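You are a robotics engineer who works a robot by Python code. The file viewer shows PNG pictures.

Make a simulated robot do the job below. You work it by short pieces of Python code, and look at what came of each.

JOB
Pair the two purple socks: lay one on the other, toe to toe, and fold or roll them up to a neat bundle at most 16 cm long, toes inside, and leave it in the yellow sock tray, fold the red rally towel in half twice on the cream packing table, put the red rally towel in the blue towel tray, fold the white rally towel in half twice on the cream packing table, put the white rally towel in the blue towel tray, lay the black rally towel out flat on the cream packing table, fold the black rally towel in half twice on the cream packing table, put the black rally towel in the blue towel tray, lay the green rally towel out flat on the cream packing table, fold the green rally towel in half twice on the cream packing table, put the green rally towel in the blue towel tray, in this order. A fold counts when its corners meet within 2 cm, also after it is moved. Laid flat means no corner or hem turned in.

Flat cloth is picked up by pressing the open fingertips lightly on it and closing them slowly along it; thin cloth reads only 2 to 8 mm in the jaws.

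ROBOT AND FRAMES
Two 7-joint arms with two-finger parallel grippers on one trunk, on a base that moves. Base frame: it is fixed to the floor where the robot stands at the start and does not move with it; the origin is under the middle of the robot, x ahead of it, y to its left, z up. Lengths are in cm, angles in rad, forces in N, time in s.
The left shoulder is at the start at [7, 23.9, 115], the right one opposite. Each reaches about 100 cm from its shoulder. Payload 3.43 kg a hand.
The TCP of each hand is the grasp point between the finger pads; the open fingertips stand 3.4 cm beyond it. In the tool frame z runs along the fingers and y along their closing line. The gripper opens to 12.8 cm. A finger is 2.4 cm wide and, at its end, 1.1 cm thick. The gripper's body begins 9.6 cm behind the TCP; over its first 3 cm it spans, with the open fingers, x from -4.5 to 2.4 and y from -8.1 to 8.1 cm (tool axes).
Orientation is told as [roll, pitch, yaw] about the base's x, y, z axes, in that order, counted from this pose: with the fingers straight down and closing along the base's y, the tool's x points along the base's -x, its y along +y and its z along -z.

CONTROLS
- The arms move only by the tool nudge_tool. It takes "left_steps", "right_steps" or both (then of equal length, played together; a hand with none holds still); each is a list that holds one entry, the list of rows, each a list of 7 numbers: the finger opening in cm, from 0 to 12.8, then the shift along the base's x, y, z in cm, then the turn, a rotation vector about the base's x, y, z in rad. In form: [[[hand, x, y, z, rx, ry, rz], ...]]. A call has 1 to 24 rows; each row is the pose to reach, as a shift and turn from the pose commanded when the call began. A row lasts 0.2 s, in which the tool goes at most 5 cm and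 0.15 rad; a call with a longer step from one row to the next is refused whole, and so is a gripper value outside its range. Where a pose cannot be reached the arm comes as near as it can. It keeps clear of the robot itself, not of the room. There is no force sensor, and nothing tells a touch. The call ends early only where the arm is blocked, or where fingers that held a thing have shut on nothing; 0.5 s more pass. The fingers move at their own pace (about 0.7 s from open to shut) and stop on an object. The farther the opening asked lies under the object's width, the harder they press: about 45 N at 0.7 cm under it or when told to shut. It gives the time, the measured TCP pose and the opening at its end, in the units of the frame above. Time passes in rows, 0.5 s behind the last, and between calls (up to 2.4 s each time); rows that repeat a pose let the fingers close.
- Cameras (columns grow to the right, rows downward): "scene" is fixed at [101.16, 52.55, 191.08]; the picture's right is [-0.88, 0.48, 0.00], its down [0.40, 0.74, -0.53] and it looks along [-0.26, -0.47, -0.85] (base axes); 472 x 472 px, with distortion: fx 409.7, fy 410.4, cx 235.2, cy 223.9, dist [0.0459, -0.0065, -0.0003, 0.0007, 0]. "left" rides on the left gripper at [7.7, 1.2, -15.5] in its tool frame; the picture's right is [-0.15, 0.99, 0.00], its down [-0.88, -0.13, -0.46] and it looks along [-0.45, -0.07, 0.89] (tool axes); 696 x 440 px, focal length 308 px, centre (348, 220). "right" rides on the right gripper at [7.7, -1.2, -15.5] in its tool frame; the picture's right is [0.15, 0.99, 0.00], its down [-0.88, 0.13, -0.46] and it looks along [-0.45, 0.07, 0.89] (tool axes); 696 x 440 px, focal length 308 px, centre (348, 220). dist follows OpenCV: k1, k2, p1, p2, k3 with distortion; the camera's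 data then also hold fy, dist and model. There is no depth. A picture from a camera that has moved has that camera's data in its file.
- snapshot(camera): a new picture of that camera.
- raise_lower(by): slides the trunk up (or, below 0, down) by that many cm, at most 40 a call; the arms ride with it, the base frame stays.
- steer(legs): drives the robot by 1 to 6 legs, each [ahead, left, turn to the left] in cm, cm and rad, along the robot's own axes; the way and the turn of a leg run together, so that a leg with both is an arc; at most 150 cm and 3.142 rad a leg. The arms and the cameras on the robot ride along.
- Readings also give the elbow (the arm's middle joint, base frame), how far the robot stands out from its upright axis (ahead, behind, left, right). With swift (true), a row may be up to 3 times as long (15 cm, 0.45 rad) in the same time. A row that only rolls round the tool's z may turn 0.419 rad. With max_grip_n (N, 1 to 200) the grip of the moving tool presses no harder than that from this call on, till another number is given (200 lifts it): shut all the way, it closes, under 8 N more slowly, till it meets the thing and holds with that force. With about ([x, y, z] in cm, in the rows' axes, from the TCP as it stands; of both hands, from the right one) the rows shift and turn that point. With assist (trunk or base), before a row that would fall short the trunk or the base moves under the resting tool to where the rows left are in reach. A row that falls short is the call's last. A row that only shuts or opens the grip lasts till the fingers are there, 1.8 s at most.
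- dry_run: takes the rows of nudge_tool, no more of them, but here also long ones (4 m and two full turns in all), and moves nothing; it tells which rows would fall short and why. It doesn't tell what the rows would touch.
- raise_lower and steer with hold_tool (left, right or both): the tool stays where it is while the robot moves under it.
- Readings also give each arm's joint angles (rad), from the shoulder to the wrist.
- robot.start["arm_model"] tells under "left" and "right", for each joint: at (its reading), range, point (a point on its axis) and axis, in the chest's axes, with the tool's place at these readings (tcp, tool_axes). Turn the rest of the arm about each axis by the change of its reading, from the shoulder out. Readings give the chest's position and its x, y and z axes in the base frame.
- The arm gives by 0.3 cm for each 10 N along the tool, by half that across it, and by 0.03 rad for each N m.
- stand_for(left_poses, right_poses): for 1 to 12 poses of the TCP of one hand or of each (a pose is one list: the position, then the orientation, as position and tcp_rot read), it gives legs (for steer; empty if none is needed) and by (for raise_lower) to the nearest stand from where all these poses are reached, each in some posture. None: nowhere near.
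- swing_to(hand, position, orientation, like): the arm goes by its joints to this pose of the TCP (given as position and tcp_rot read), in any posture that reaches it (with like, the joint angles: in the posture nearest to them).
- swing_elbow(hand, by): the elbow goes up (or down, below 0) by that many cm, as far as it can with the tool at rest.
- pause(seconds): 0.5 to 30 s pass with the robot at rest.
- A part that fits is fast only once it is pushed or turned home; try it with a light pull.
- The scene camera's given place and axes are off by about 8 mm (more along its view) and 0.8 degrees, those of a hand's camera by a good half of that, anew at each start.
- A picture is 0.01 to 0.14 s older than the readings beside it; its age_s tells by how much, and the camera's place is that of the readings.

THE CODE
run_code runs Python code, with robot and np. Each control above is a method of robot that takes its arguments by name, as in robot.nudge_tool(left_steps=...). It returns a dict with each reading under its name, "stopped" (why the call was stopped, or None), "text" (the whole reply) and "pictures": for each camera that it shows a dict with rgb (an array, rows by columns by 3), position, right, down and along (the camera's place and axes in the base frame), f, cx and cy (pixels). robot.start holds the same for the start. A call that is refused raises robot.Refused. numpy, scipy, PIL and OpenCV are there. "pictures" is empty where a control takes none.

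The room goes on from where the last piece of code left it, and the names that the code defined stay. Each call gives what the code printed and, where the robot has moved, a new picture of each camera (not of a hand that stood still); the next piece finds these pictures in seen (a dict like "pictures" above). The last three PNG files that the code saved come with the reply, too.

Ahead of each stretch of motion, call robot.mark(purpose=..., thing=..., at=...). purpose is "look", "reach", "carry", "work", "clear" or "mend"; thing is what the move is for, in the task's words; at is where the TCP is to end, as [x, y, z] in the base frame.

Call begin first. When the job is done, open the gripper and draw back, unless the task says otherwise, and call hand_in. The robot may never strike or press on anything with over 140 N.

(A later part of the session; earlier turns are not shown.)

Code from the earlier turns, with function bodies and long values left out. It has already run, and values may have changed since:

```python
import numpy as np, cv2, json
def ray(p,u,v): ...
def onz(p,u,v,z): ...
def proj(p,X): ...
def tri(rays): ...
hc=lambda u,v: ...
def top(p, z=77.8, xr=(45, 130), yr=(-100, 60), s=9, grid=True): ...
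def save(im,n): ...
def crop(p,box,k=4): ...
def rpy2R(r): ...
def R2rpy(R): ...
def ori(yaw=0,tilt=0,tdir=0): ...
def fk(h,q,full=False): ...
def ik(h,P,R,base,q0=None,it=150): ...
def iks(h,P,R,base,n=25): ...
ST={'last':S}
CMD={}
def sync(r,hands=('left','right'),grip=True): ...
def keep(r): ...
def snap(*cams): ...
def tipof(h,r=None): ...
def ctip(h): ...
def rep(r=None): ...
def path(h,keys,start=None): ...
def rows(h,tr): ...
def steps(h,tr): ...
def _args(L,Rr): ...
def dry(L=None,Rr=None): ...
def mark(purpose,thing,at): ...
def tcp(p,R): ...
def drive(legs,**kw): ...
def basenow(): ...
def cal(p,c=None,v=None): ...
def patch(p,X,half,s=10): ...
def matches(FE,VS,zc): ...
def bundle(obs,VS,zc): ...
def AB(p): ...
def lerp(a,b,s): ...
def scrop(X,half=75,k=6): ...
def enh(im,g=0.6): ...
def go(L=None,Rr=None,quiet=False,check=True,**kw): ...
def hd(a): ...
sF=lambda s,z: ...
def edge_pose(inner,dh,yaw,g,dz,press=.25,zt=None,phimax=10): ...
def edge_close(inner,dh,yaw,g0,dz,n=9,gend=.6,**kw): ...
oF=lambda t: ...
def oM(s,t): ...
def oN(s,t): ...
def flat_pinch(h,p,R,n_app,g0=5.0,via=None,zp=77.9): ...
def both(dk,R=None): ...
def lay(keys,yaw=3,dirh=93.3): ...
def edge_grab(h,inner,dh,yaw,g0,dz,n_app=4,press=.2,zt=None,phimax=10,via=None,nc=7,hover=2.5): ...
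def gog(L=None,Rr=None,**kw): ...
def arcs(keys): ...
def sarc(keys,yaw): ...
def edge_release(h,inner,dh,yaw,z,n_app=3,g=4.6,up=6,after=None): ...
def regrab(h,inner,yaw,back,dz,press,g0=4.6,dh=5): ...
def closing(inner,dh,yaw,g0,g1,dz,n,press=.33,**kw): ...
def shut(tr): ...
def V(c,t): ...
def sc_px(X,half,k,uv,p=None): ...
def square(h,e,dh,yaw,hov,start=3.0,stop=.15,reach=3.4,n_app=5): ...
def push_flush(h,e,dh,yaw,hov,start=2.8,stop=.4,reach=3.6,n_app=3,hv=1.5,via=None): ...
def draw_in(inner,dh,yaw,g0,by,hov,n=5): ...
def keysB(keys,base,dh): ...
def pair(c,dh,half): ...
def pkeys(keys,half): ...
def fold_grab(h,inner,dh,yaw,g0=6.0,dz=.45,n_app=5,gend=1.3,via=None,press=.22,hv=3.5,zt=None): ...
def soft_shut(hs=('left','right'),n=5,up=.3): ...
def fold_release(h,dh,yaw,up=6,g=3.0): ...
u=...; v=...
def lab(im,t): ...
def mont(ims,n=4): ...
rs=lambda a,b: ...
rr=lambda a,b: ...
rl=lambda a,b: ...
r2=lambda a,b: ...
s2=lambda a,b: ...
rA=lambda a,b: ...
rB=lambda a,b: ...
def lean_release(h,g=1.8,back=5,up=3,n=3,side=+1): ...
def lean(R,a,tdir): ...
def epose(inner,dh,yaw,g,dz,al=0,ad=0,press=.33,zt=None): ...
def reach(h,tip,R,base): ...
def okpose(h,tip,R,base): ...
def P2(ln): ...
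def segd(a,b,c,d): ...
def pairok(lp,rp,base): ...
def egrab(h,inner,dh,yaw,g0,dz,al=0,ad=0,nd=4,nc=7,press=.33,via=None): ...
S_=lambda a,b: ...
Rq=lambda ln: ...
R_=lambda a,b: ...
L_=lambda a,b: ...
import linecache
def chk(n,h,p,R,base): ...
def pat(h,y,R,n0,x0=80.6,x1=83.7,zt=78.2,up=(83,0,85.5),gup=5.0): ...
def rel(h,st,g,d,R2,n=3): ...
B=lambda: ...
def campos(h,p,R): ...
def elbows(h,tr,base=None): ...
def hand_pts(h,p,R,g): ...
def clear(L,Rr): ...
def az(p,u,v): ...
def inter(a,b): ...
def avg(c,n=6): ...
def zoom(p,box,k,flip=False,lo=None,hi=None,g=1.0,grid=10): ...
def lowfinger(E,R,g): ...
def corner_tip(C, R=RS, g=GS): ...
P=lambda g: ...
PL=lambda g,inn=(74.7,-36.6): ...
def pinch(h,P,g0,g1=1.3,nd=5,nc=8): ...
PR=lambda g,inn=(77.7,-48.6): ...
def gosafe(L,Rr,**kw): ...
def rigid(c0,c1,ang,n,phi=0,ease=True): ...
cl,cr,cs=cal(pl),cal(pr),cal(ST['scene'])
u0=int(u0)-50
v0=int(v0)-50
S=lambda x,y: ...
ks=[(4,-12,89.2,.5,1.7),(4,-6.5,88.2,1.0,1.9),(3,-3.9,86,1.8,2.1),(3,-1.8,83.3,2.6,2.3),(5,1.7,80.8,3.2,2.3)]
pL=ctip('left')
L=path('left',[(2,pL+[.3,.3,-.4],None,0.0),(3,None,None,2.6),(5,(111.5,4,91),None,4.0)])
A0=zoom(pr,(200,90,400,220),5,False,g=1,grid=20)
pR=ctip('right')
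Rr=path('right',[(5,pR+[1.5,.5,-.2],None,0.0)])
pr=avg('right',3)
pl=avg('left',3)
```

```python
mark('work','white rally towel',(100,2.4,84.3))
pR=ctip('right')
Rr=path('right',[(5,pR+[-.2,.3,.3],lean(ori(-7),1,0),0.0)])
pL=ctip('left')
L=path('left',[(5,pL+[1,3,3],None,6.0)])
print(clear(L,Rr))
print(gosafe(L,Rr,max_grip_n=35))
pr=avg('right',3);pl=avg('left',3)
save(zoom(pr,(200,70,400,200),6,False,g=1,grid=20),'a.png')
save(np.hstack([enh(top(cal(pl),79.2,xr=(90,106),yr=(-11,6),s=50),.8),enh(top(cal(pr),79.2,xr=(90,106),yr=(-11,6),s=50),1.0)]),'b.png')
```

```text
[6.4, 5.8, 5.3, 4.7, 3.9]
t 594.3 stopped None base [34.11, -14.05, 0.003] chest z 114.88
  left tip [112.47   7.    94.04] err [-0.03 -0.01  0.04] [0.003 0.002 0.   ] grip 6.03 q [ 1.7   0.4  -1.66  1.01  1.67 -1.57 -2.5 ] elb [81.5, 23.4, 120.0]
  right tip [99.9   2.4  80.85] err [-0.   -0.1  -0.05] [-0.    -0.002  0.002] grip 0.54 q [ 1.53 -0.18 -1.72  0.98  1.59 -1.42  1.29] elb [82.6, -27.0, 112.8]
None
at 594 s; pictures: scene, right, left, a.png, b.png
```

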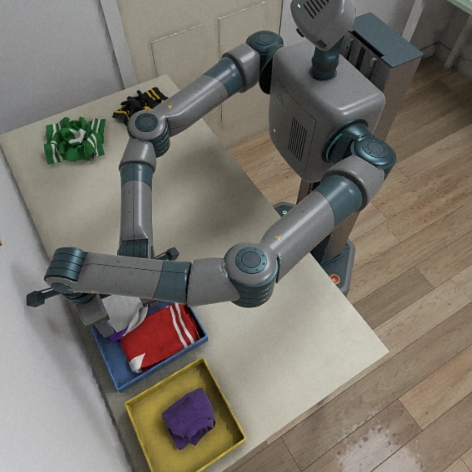

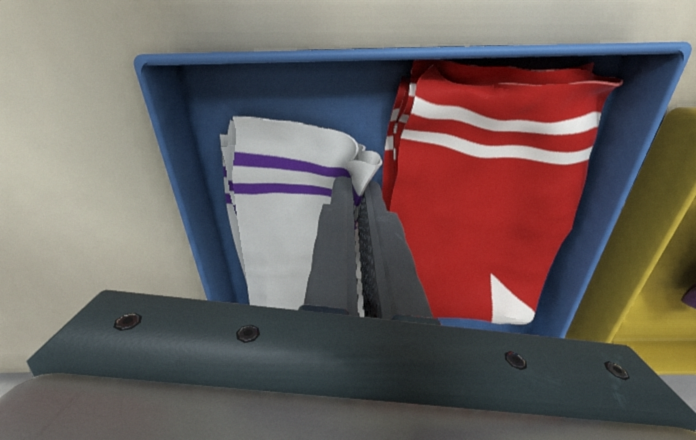

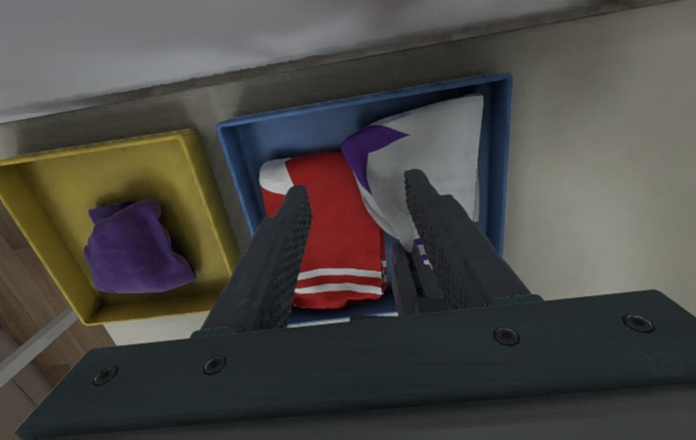

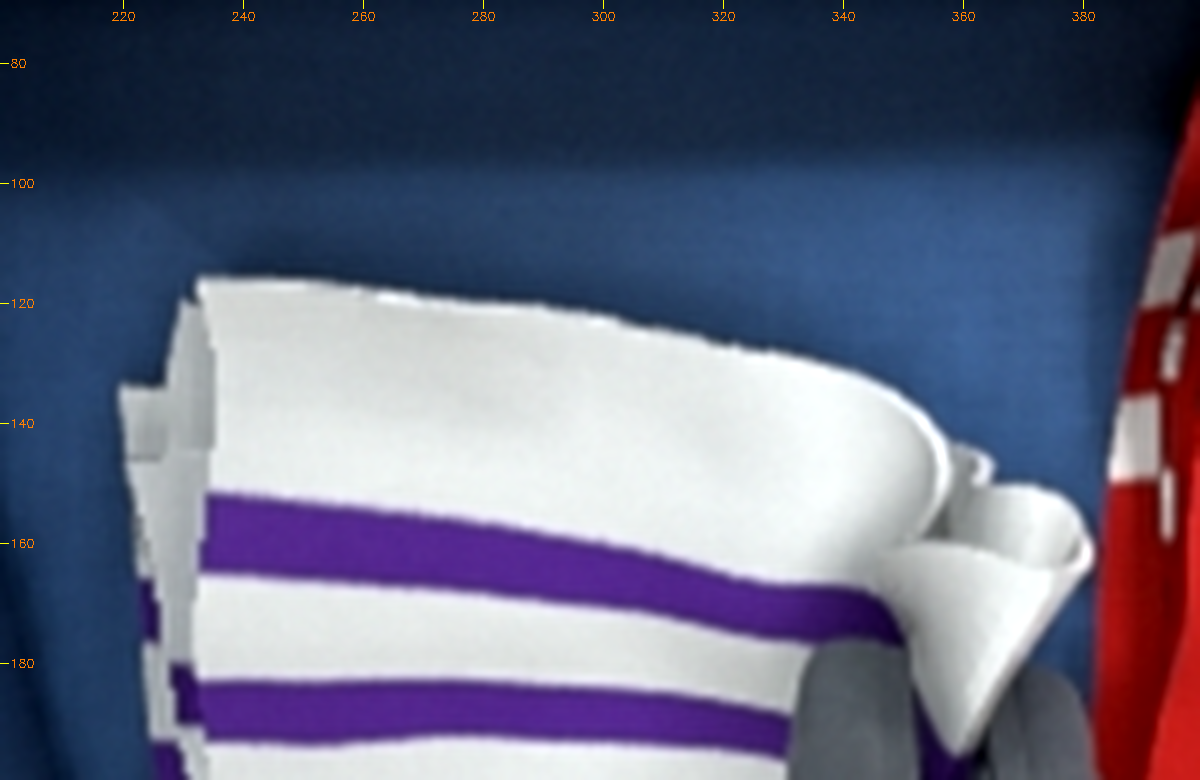

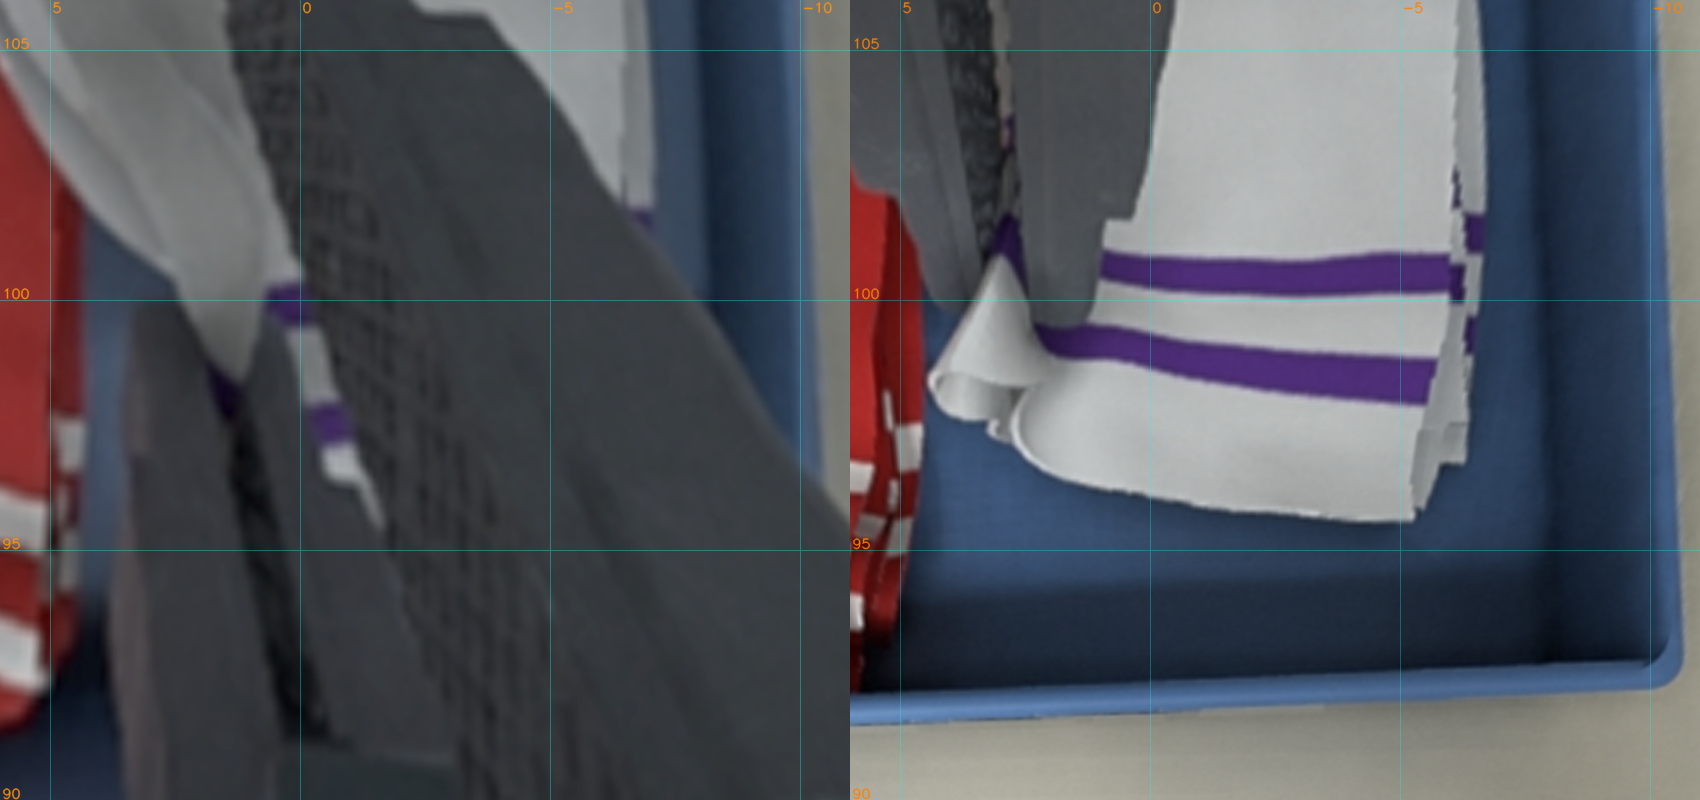

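```python
mark('clear','white rally towel',(99,-4,88))
pR=ctip('right')
Rr=path('right',[(2,pR+[-.3,.2,-.5],lean(ori(-3),3,0),0.0),(4,pR+[-.3,1.2,-.5],None,3.6),(4,pR+[-.5,1.2,5.5],None,4.5)])
pL=ctip('left')
L=path('left',[(10,(100,22,99),lean(ori(-150),5,0),6.0)])
print(clear(L,Rr));print(gosafe(L,Rr,quiet=True))
ZF=78.42
PK=lambda xo,g=7.0,dz=.9,y=-4.8:epose((xo+g,y),0,90,g,dz,press=-.08,zt=ZF)
p0,R0,_=PK(95.2)
mark('work','white rally towel',tcp(p0,R0))
Rr=path('right',[(12,p0+[0,0,5],R0,7.0)])
print(clear(None,Rr));go(None,Rr)
pr=avg('right',3)
save(zoom(pr,(260,90,460,230),6,False,g=1,grid=20),'a.png')
save(enh(top(cal(pr),79.2,xr=(90,118),yr=(-11,10),s=36),1.0),'b.png')
```

```text
[3.9, 3.5, 2.5, 2.1, 2.7, 2.3, 1.8, 2.6, 3.9, 5.5]
None
[5.7, 6.0, 6.5, 7.2, 8.1, 9.1, 10.1, 10.5, 11.0, 11.7, 12.5, 13.5]
t 599.7 stopped None base [34.11, -14.05, 0.003] chest z 114.82
  left tip [99.93 22.02 98.98] err [-0.06  0.03 -0.02] [-0.002  0.002 -0.002] grip 6.03 q [ 1.84  0.89 -1.68  1.6   1.69 -1.6  -1.92] elb [69.5, 41.2, 122.5]
  right tip [98.66 -4.82 83.97] err [-0.03 -0.02 -0.04] [-0.     0.001  0.002] grip 7.02 q [ 1.62  0.04 -1.74  1.38  1.54 -1.38 -0.23] elb [84.0, -36.5, 116.2]
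at 600 s; pictures: scene, right, left, a.png, b.png
```

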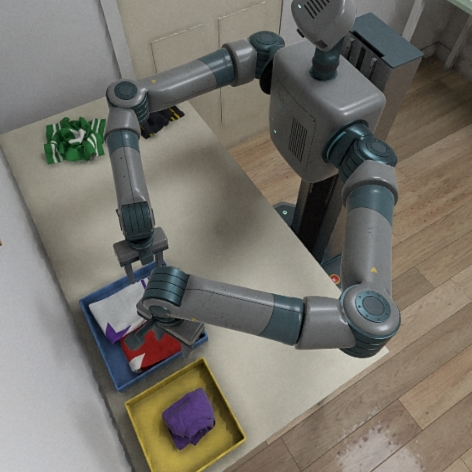

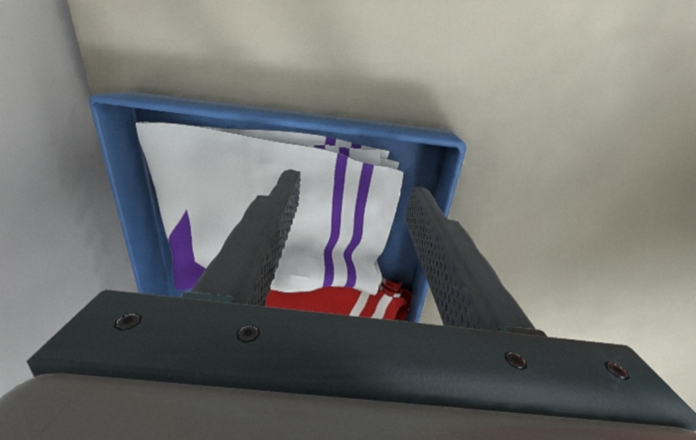

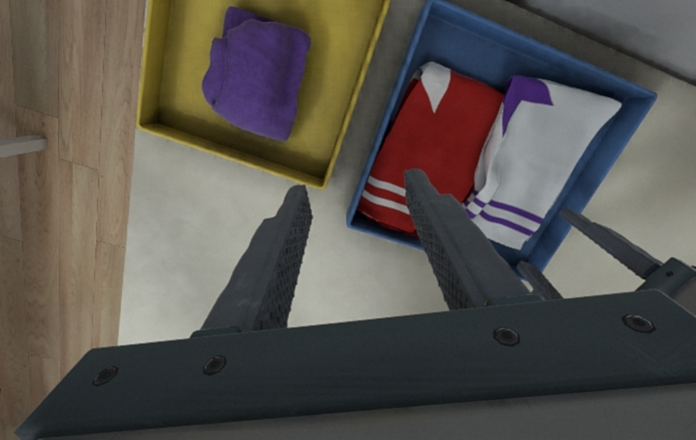

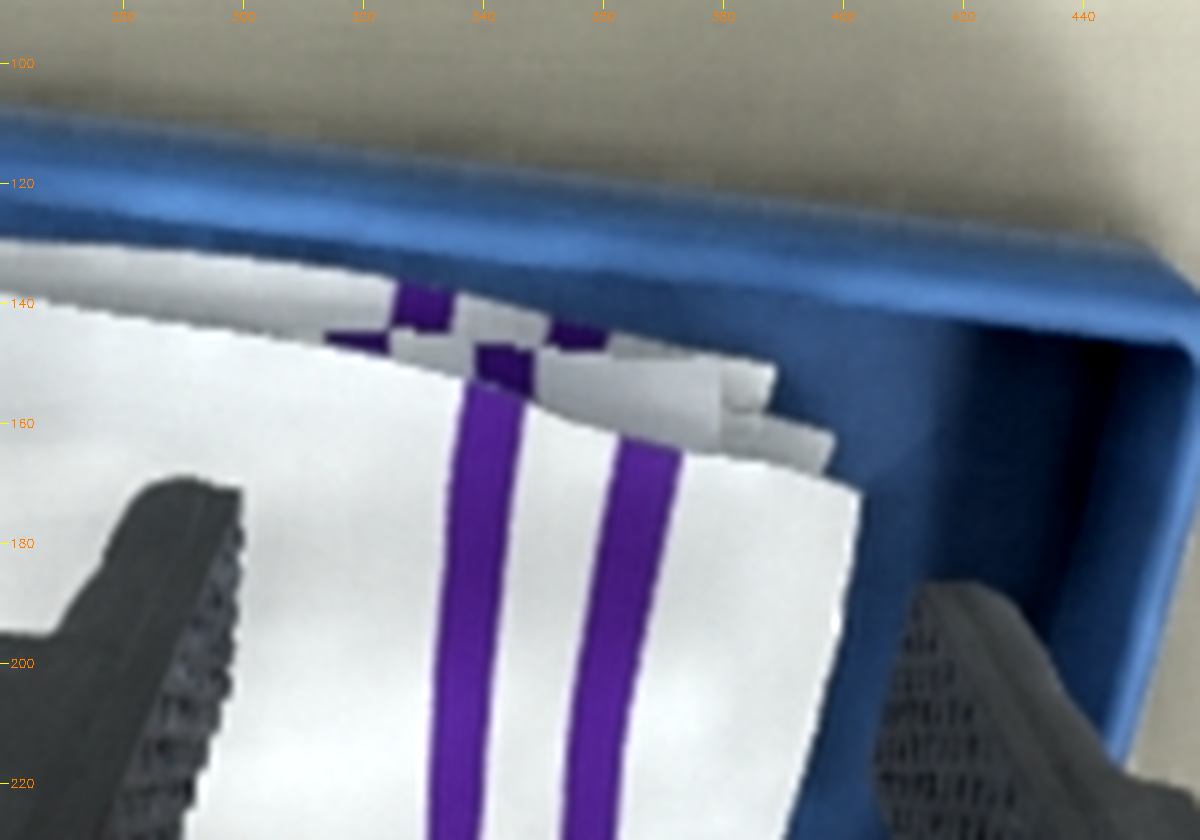

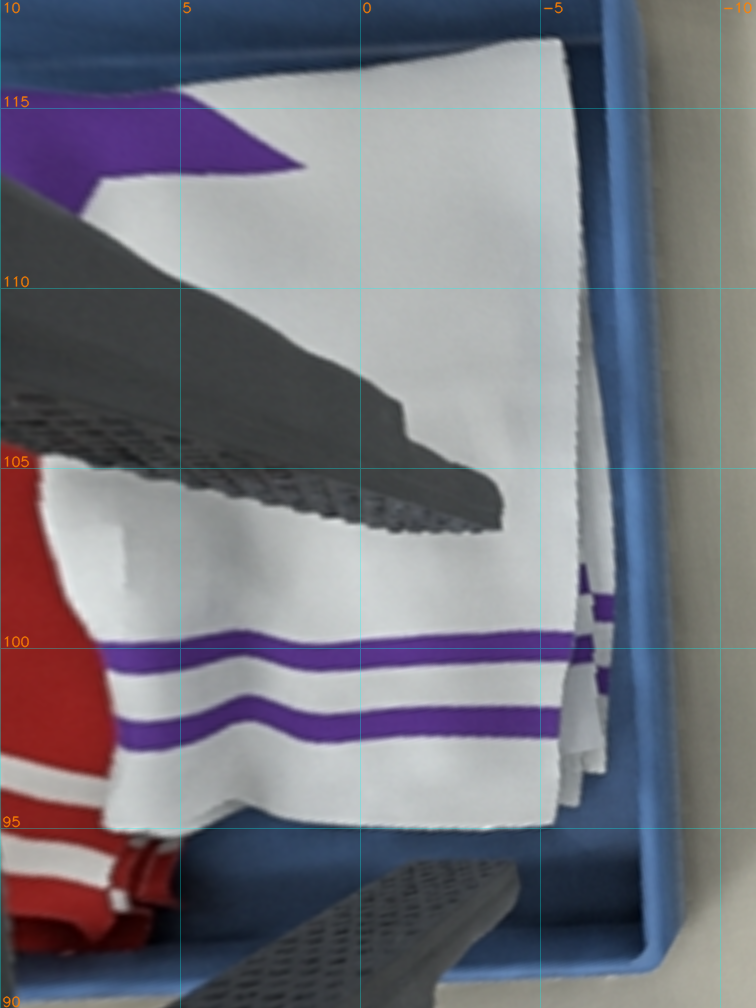

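```python
PK=lambda xo,g=10.0,dz=1.0,y=-5.3:epose((xo+g,y),0,90,g,dz,press=-.08,zt=ZF)
p0,R0,_=PK(94.95);p1,_,_=PK(96.65)
mark('work','white rally towel',tcp(p1,R0))
Rr=path('right',[(3,p0+[0.05,0,2.5],R0,10.0),(3,p0,None,None),(5,p1,None,None)])
go(None,Rr)
pr=avg('right',3)
save(zoom(pr,(260,90,480,230),6,False,g=1,grid=20),'a.png')
save(enh(top(cal(pr),79.2,xr=(90,118),yr=(-11,10),s=36),1.0),'b.png')
```

```text
t 602.3 stopped None base [34.11, -14.05, 0.003] chest z 114.84
  left tip [99.93 22.   98.98] err [-0.06  0.01 -0.02] [-0.002  0.002 -0.002] grip 6.03 q [ 1.84  0.89 -1.68  1.6   1.69 -1.6  -1.92] elb [69.5, 41.2, 122.5]
  right tip [101.58  -5.41  79.02] err [-0.06 -0.11 -0.02] [-0.     0.003  0.   ] grip 10.02 q [ 1.53  0.01 -1.75  1.22  1.5  -1.35 -0.35] elb [83.9, -35.4, 112.4]
at 602 s; pictures: scene, right, a.png, b.png
```

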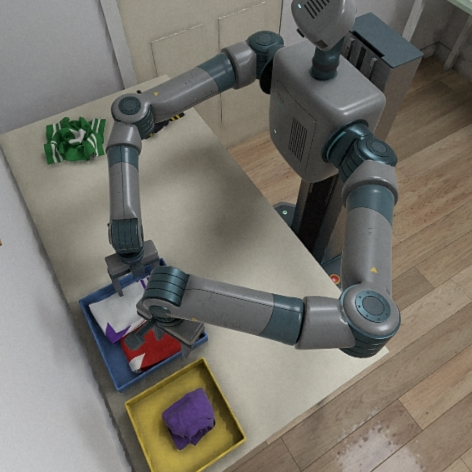

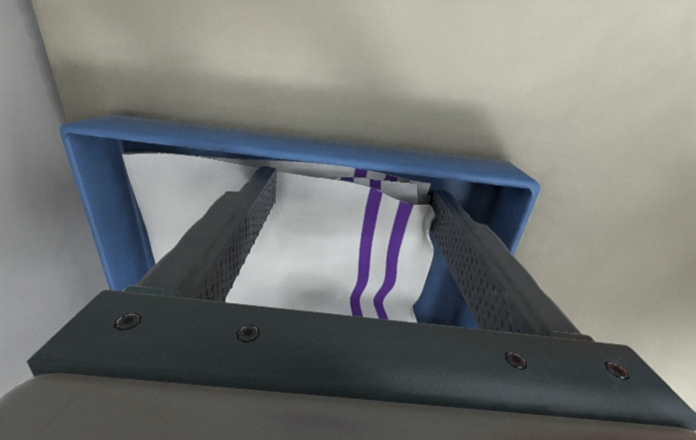

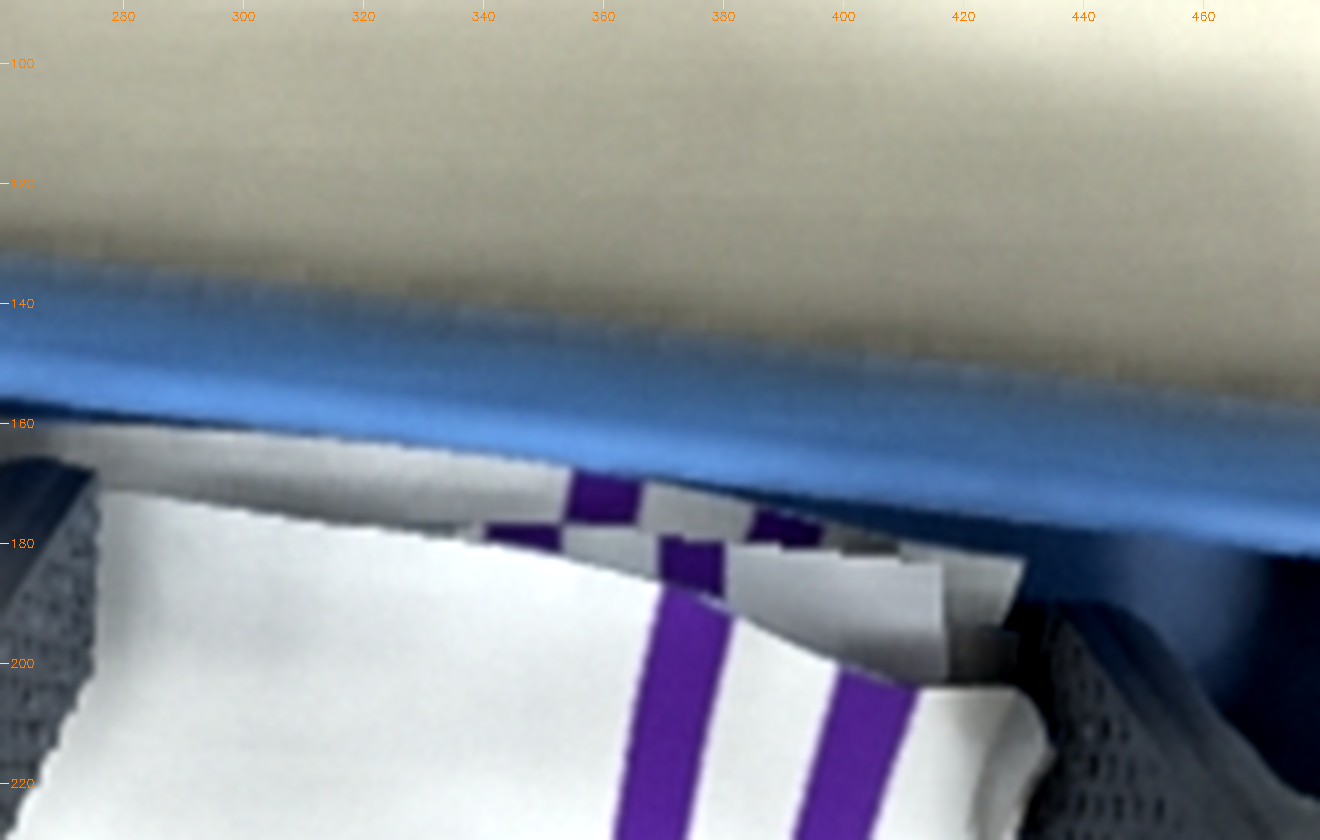

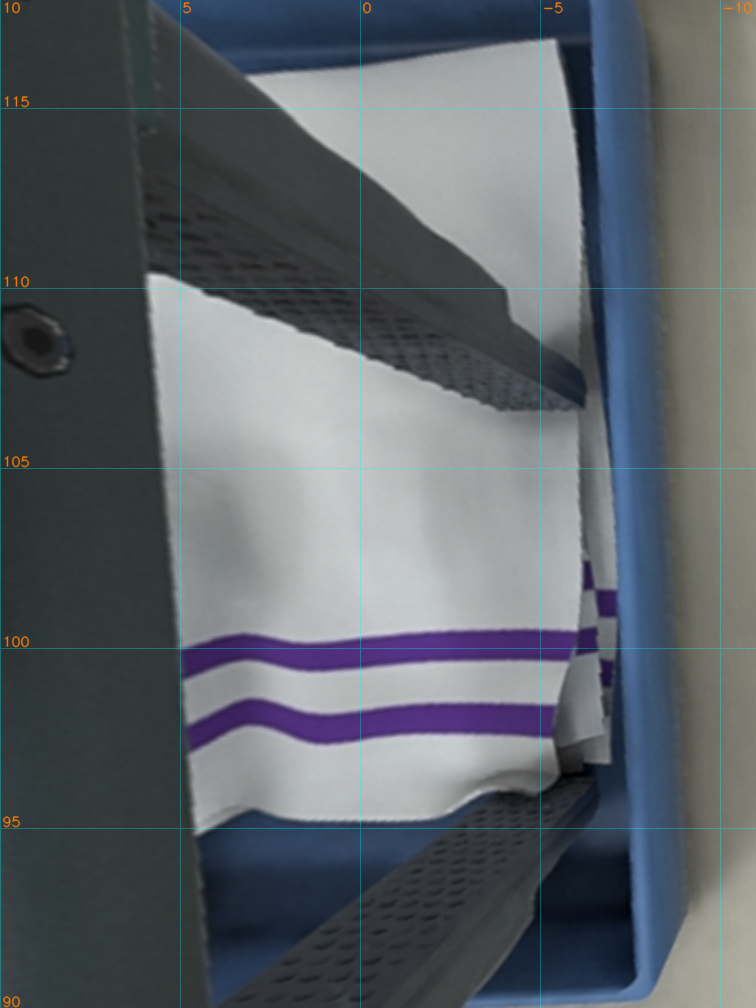

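```python
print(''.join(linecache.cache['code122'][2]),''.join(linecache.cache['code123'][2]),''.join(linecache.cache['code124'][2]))
mark('clear','white rally towel',(95,-7,90))
pR=ctip('right');R0=CMD['right'][1]
Rr=path('right',[(3,pR+[-1.5,0,.15],None,None),(3,pR+[-1.5,0,4.5],None,None),(5,(94,-7.5,87),ori(90),8)])
go(None,Rr)
pr=avg('right',3)
save(zoom(pr,(220,110,420,250),6,False,g=1,grid=20),'a.png')
save(enh(top(cal(pr),79.2,xr=(90,118),yr=(-11,10),s=36),1.0),'b.png')
```

```text
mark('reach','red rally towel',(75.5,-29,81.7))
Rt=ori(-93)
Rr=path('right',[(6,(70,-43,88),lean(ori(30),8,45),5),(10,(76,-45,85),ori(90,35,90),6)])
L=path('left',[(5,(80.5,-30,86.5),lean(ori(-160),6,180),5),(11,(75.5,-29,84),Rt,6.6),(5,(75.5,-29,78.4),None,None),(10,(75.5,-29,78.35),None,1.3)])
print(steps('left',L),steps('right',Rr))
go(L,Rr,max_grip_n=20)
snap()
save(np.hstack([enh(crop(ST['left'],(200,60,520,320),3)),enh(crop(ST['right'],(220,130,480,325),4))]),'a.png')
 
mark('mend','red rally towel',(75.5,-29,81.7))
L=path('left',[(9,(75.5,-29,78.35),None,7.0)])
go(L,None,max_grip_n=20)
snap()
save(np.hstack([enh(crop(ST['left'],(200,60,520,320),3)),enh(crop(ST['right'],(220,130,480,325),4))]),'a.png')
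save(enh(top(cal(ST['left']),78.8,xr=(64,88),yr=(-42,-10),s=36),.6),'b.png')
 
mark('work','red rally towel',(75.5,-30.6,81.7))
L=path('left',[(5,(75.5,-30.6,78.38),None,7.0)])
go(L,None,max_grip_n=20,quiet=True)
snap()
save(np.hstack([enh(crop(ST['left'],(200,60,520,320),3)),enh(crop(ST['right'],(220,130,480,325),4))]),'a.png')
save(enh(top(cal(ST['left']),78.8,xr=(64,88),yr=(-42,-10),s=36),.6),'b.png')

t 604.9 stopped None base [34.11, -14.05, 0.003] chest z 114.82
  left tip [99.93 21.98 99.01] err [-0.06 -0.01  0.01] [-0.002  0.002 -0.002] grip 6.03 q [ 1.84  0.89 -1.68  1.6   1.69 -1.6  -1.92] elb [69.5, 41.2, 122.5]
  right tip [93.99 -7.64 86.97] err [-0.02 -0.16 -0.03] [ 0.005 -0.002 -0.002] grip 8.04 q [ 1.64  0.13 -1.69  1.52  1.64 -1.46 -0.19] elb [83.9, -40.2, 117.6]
at 605 s; pictures: scene, right, a.png, b.png
```

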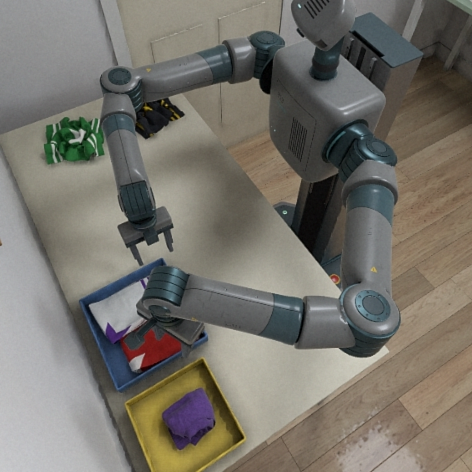

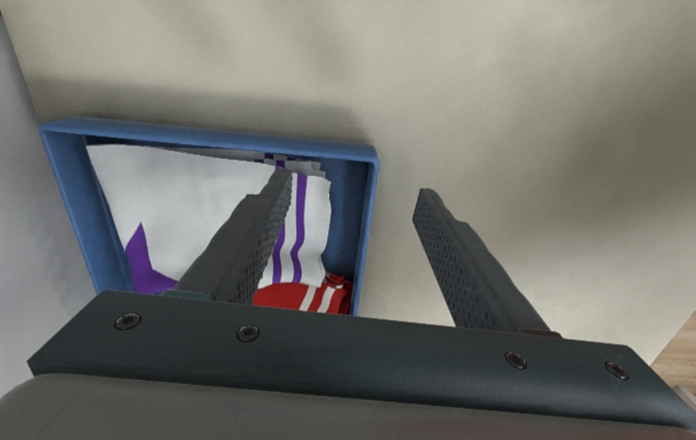

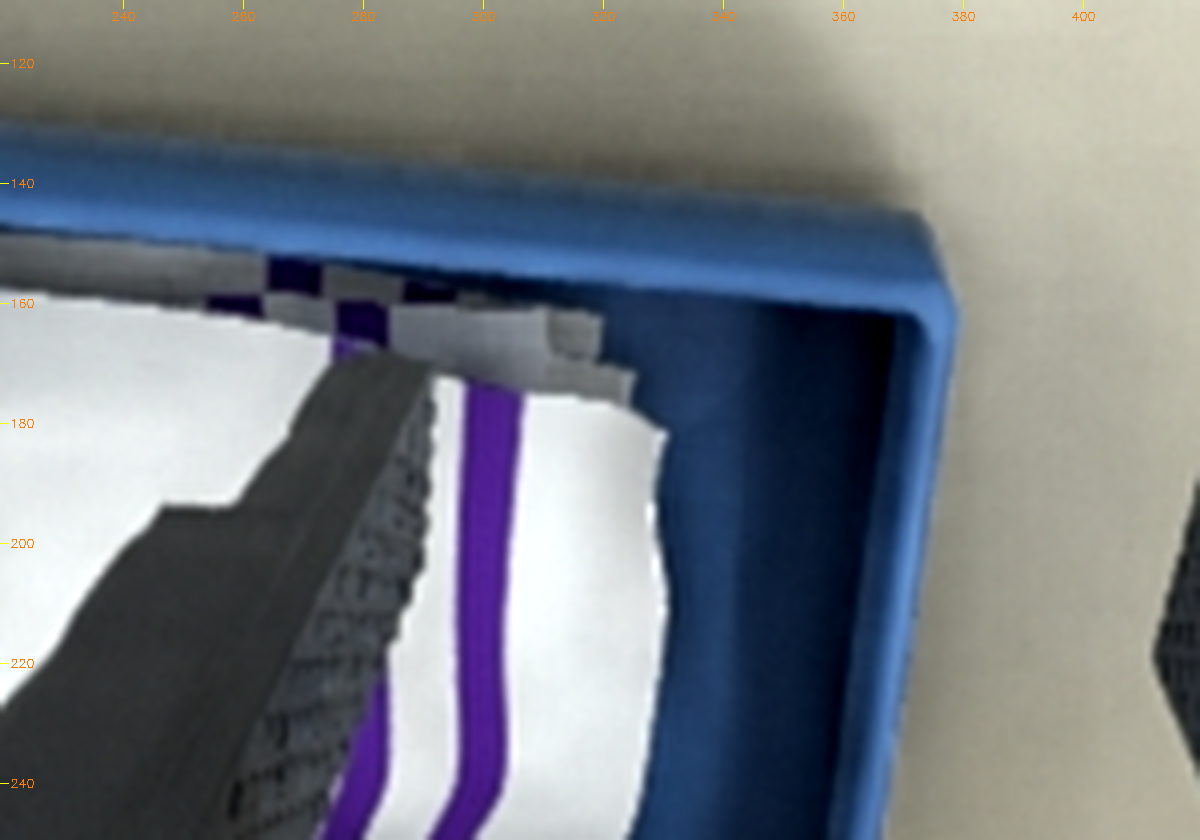

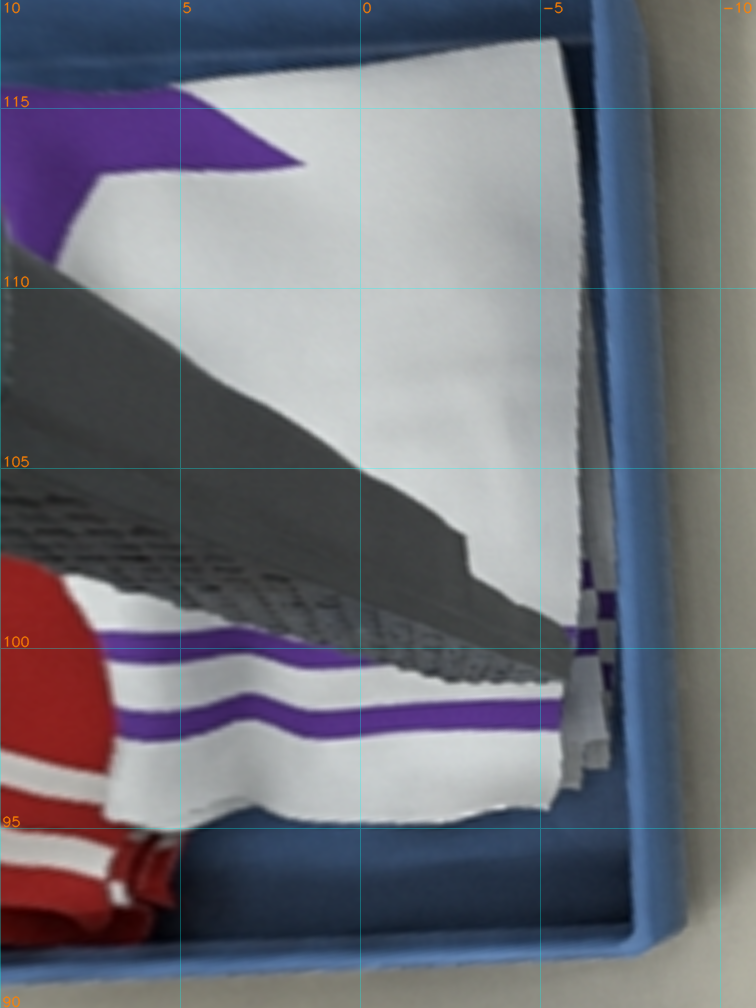

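```python
Rv=ori(-88)
def safe(L,Rr,m=3.5):
    c=min(clear(L,Rr));print('clear',c,[steps(h,t) for h,t in (('left',L),('right',Rr)) if t]);assert c>=m
mark('work','white rally towel',(110.4,-3.6,82.2))
L=path('left',[(8,(109,3,90),ori(-100),5.6),(4,(109.7,-3.6,83),Rv,5.6),(4,(109.7,-3.6,78.95),None,None),(1,(109.7,-3.6,78.8),None,None),(5,(110.45,-3.6,78.8),None,4.1)])
Rr=path('right',[(6,(90.5,-8,87),ori(90,6,0),12),(16,None,None,None)])
safe(L,Rr);go(L,Rr,max_grip_n=35)
pr=avg('right',3);pl=avg('left',3)
save(np.hstack([enh(top(cal(pl),79.2,xr=(92,119),yr=(-10,10),s=36),.8),enh(top(cal(pr),79.2,xr=(92,119),yr=(-10,10),s=36),1.0)]),'b.png')
```

```text
clear 3.6 [(np.float64(3.39), 0.11), (np.float64(0.86), 0.017)]
t 609.9 stopped None base [34.11, -14.05, 0.003] chest z 114.87
  left tip [110.33  -3.69  78.97] err [-0.1  -0.08  0.17] [-0.002  0.007  0.002] grip 3.99 q [ 1.53  0.22 -1.77  0.97  1.66 -1.38 -0.79] elb [83.5, 16.4, 112.5]
  right tip [90.47 -8.13 87.04] err [-0.03 -0.12  0.04] [-0.002 -0.     0.   ] grip 12.03 q [ 1.67  0.16 -1.71  1.74  1.54 -1.43  0.01] elb [83.7, -41.5, 118.7]
at 610 s; pictures: scene, right, left, b.png
```

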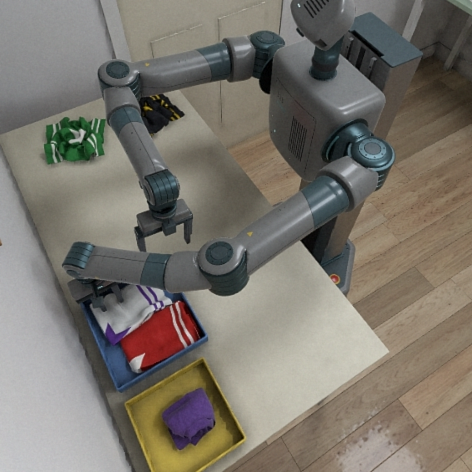

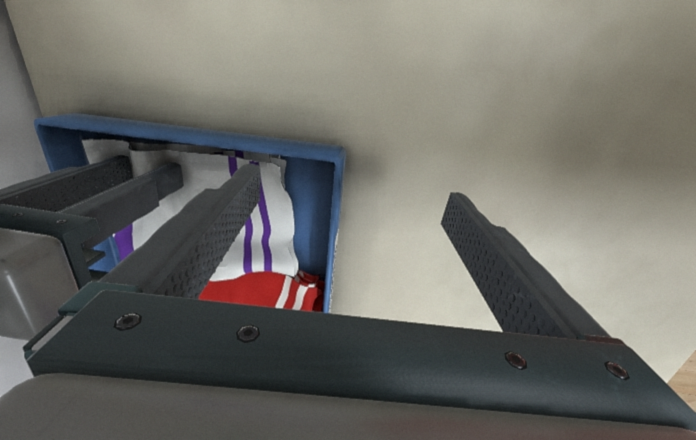

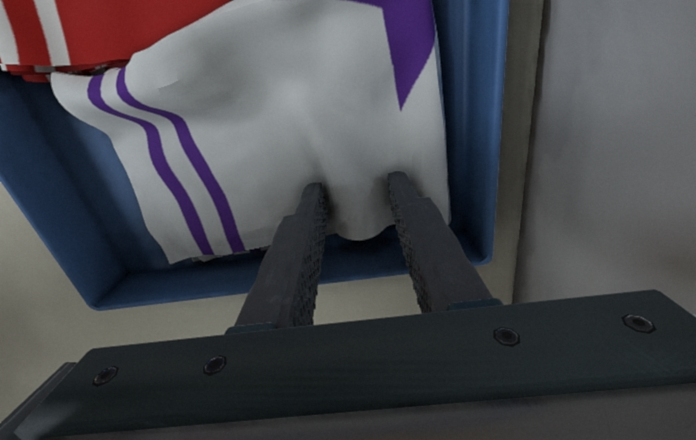

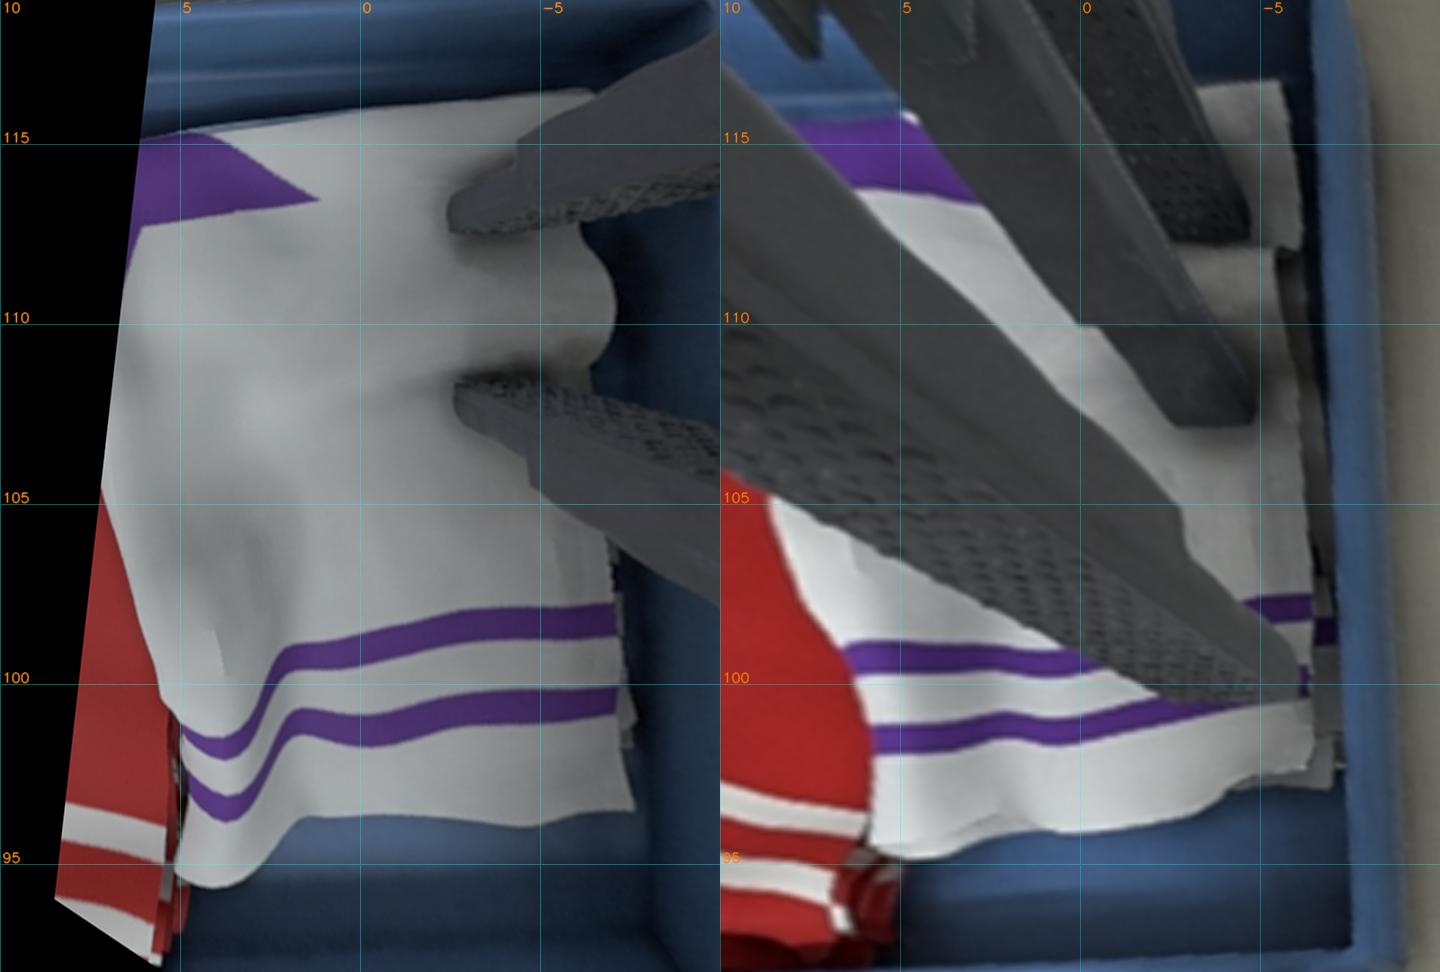

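```python
mark('clear','white rally towel',(109,0,92))
pL=ctip('left')
L=path('left',[(3,pL+[0,0,3],None,None),(5,(108.5,2,89),None,9.0)])
Rr=path('right',[(3,None,None,None),(5,(92.5,-7,87),ori(90,6,0),12.6)])
print(clear(L,Rr));safe(L,Rr,2.5);go(L,Rr)
pr=avg('right',3);pl=avg('left',3)
save(np.hstack([enh(top(cal(pl),79.2,xr=(92,119),yr=(-10,10),s=36),.8),enh(top(cal(pr),79.2,xr=(92,119),yr=(-10,10),s=36),1.0)]),'b.png')
u,v=proj(cal(pr),(98,-6.5,79.2)).astype(int);u2,v2=proj(cal(pl),(98,-6.5,79.2)).astype(int)
save(np.hstack([zoom(pl,(u2-40,v2-35,u2+40,v2+35),10),zoom(pr,(u-40,v-35,u+40,v+35),10)]),'a.png')
```

```text
[5.9, 6.0, 6.1, 5.6, 5.2, 4.8, 3.1, 1.9]
clear 1.9 [(np.float64(2.49), 0), (np.float64(0.7), 0.0)]
Traceback (most recent call last):
  File "code206", line 5, in <module>
    print(clear(L,Rr));safe(L,Rr,2.5);go(L,Rr)
                       ~~~~^^^^^^^^^^
  File "code205", line 3, in safe
    c=min(clear(L,Rr));print('clear',c,[steps(h,t) for h,t in (('left',L),('right',Rr)) if t]);assert c>=m
                                                                                                      ^^^^
AssertionError
at 610 s; pictures: none, as the robot has not moved
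```

```python
L=path('left',[(3,pL+[0,0,3],None,None),(7,(107,10,89),None,9.0)])
Rr=path('right',[(5,None,None,None),(5,(93.5,-7,87),ori(90,6,0),12.6)])
print(clear(L,Rr));safe(L,Rr,3.5);go(L,Rr)
pr=avg('right',3);pl=avg('left',3)
save(np.hstack([enh(top(cal(pl),79.2,xr=(92,119),yr=(-10,10),s=36),.8),enh(top(cal(pr),79.2,xr=(92,119),yr=(-10,10),s=36),1.0)]),'b.png')
u,v=proj(cal(pr),(98,-6.5,79.2)).astype(int);u2,v2=proj(cal(pl),(98,-6.5,79.2)).astype(int)
save(np.hstack([zoom(pl,(u2-40,v2-35,u2+40,v2+35),10),zoom(pr,(u-40,v-35,u+40,v+35),10)]),'a.png')
```

```text
[6.0, 6.0, 6.1, 5.9, 5.9, 4.8, 3.6, 3.2, 4.9, 7.9]
clear 3.2 [(np.float64(3.44), 0), (np.float64(0.94), 0.0)]
Traceback (most recent call last):
  File "code207", line 3, in <module>
    print(clear(L,Rr));safe(L,Rr,3.5);go(L,Rr)
                       ~~~~^^^^^^^^^^
  File "code205", line 3, in safe
    c=min(clear(L,Rr));print('clear',c,[steps(h,t) for h,t in (('left',L),('right',Rr)) if t]);assert c>=m
                                                                                                      ^^^^
AssertionError
at 610 s; pictures: none, as the robot has not moved
```

```python
L=path('left',[(3,pL+[0,0,3],None,None),(5,(109.5,9,86),None,8.0),(3,(108,12,88),None,9.0)])
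Rr=path('right',[(7,None,None,None),(4,(93.5,-7,87),ori(90,6,0),12.6)])
print(clear(L,Rr));safe(L,Rr,3.5);go(L,Rr)
pr=avg('right',3);pl=avg('left',3)
save(np.hstack([enh(top(cal(pl),79.2,xr=(92,119),yr=(-10,10),s=36),.8),enh(top(cal(pr),79.2,xr=(92,119),yr=(-10,10),s=36),1.0)]),'b.png')
u,v=proj(cal(pr),(98,-6.5,79.2)).astype(int);u2,v2=proj(cal(pl),(98,-6.5,79.2)).astype(int)
save(np.hstack([zoom(pl,(u2-40,v2-35,u2+40,v2+35),10),zoom(pr,(u-40,v-35,u+40,v+35),10)]),'a.png')
```

```text
[6.0, 6.0, 6.1, 6.2, 5.4, 5.4, 7.2, 8.7, 9.3, 9.5, 9.7]
clear 5.4 [(np.float64(3.51), 0), (np.float64(1.1), 0.0)]
t 612.6 stopped None base [34.11, -14.05, 0.003] chest z 115.01
  left tip [107.95  12.04  88.02] err [-0.04  0.05  0.02] [-0.002  0.004 -0.   ] grip 8.97 q [ 1.66  0.56 -1.73  1.23  1.68 -1.49 -0.88] elb [79.0, 30.0, 117.8]
  right tip [93.43 -7.03 86.98] err [-0.07 -0.04 -0.02] [ 0.004 -0.     0.002] grip 12.63 q [ 1.66  0.13 -1.71  1.62  1.54 -1.43 -0.08] elb [83.8, -40.3, 118.2]
at 613 s; pictures: scene, right, left, b.png, a.png
```

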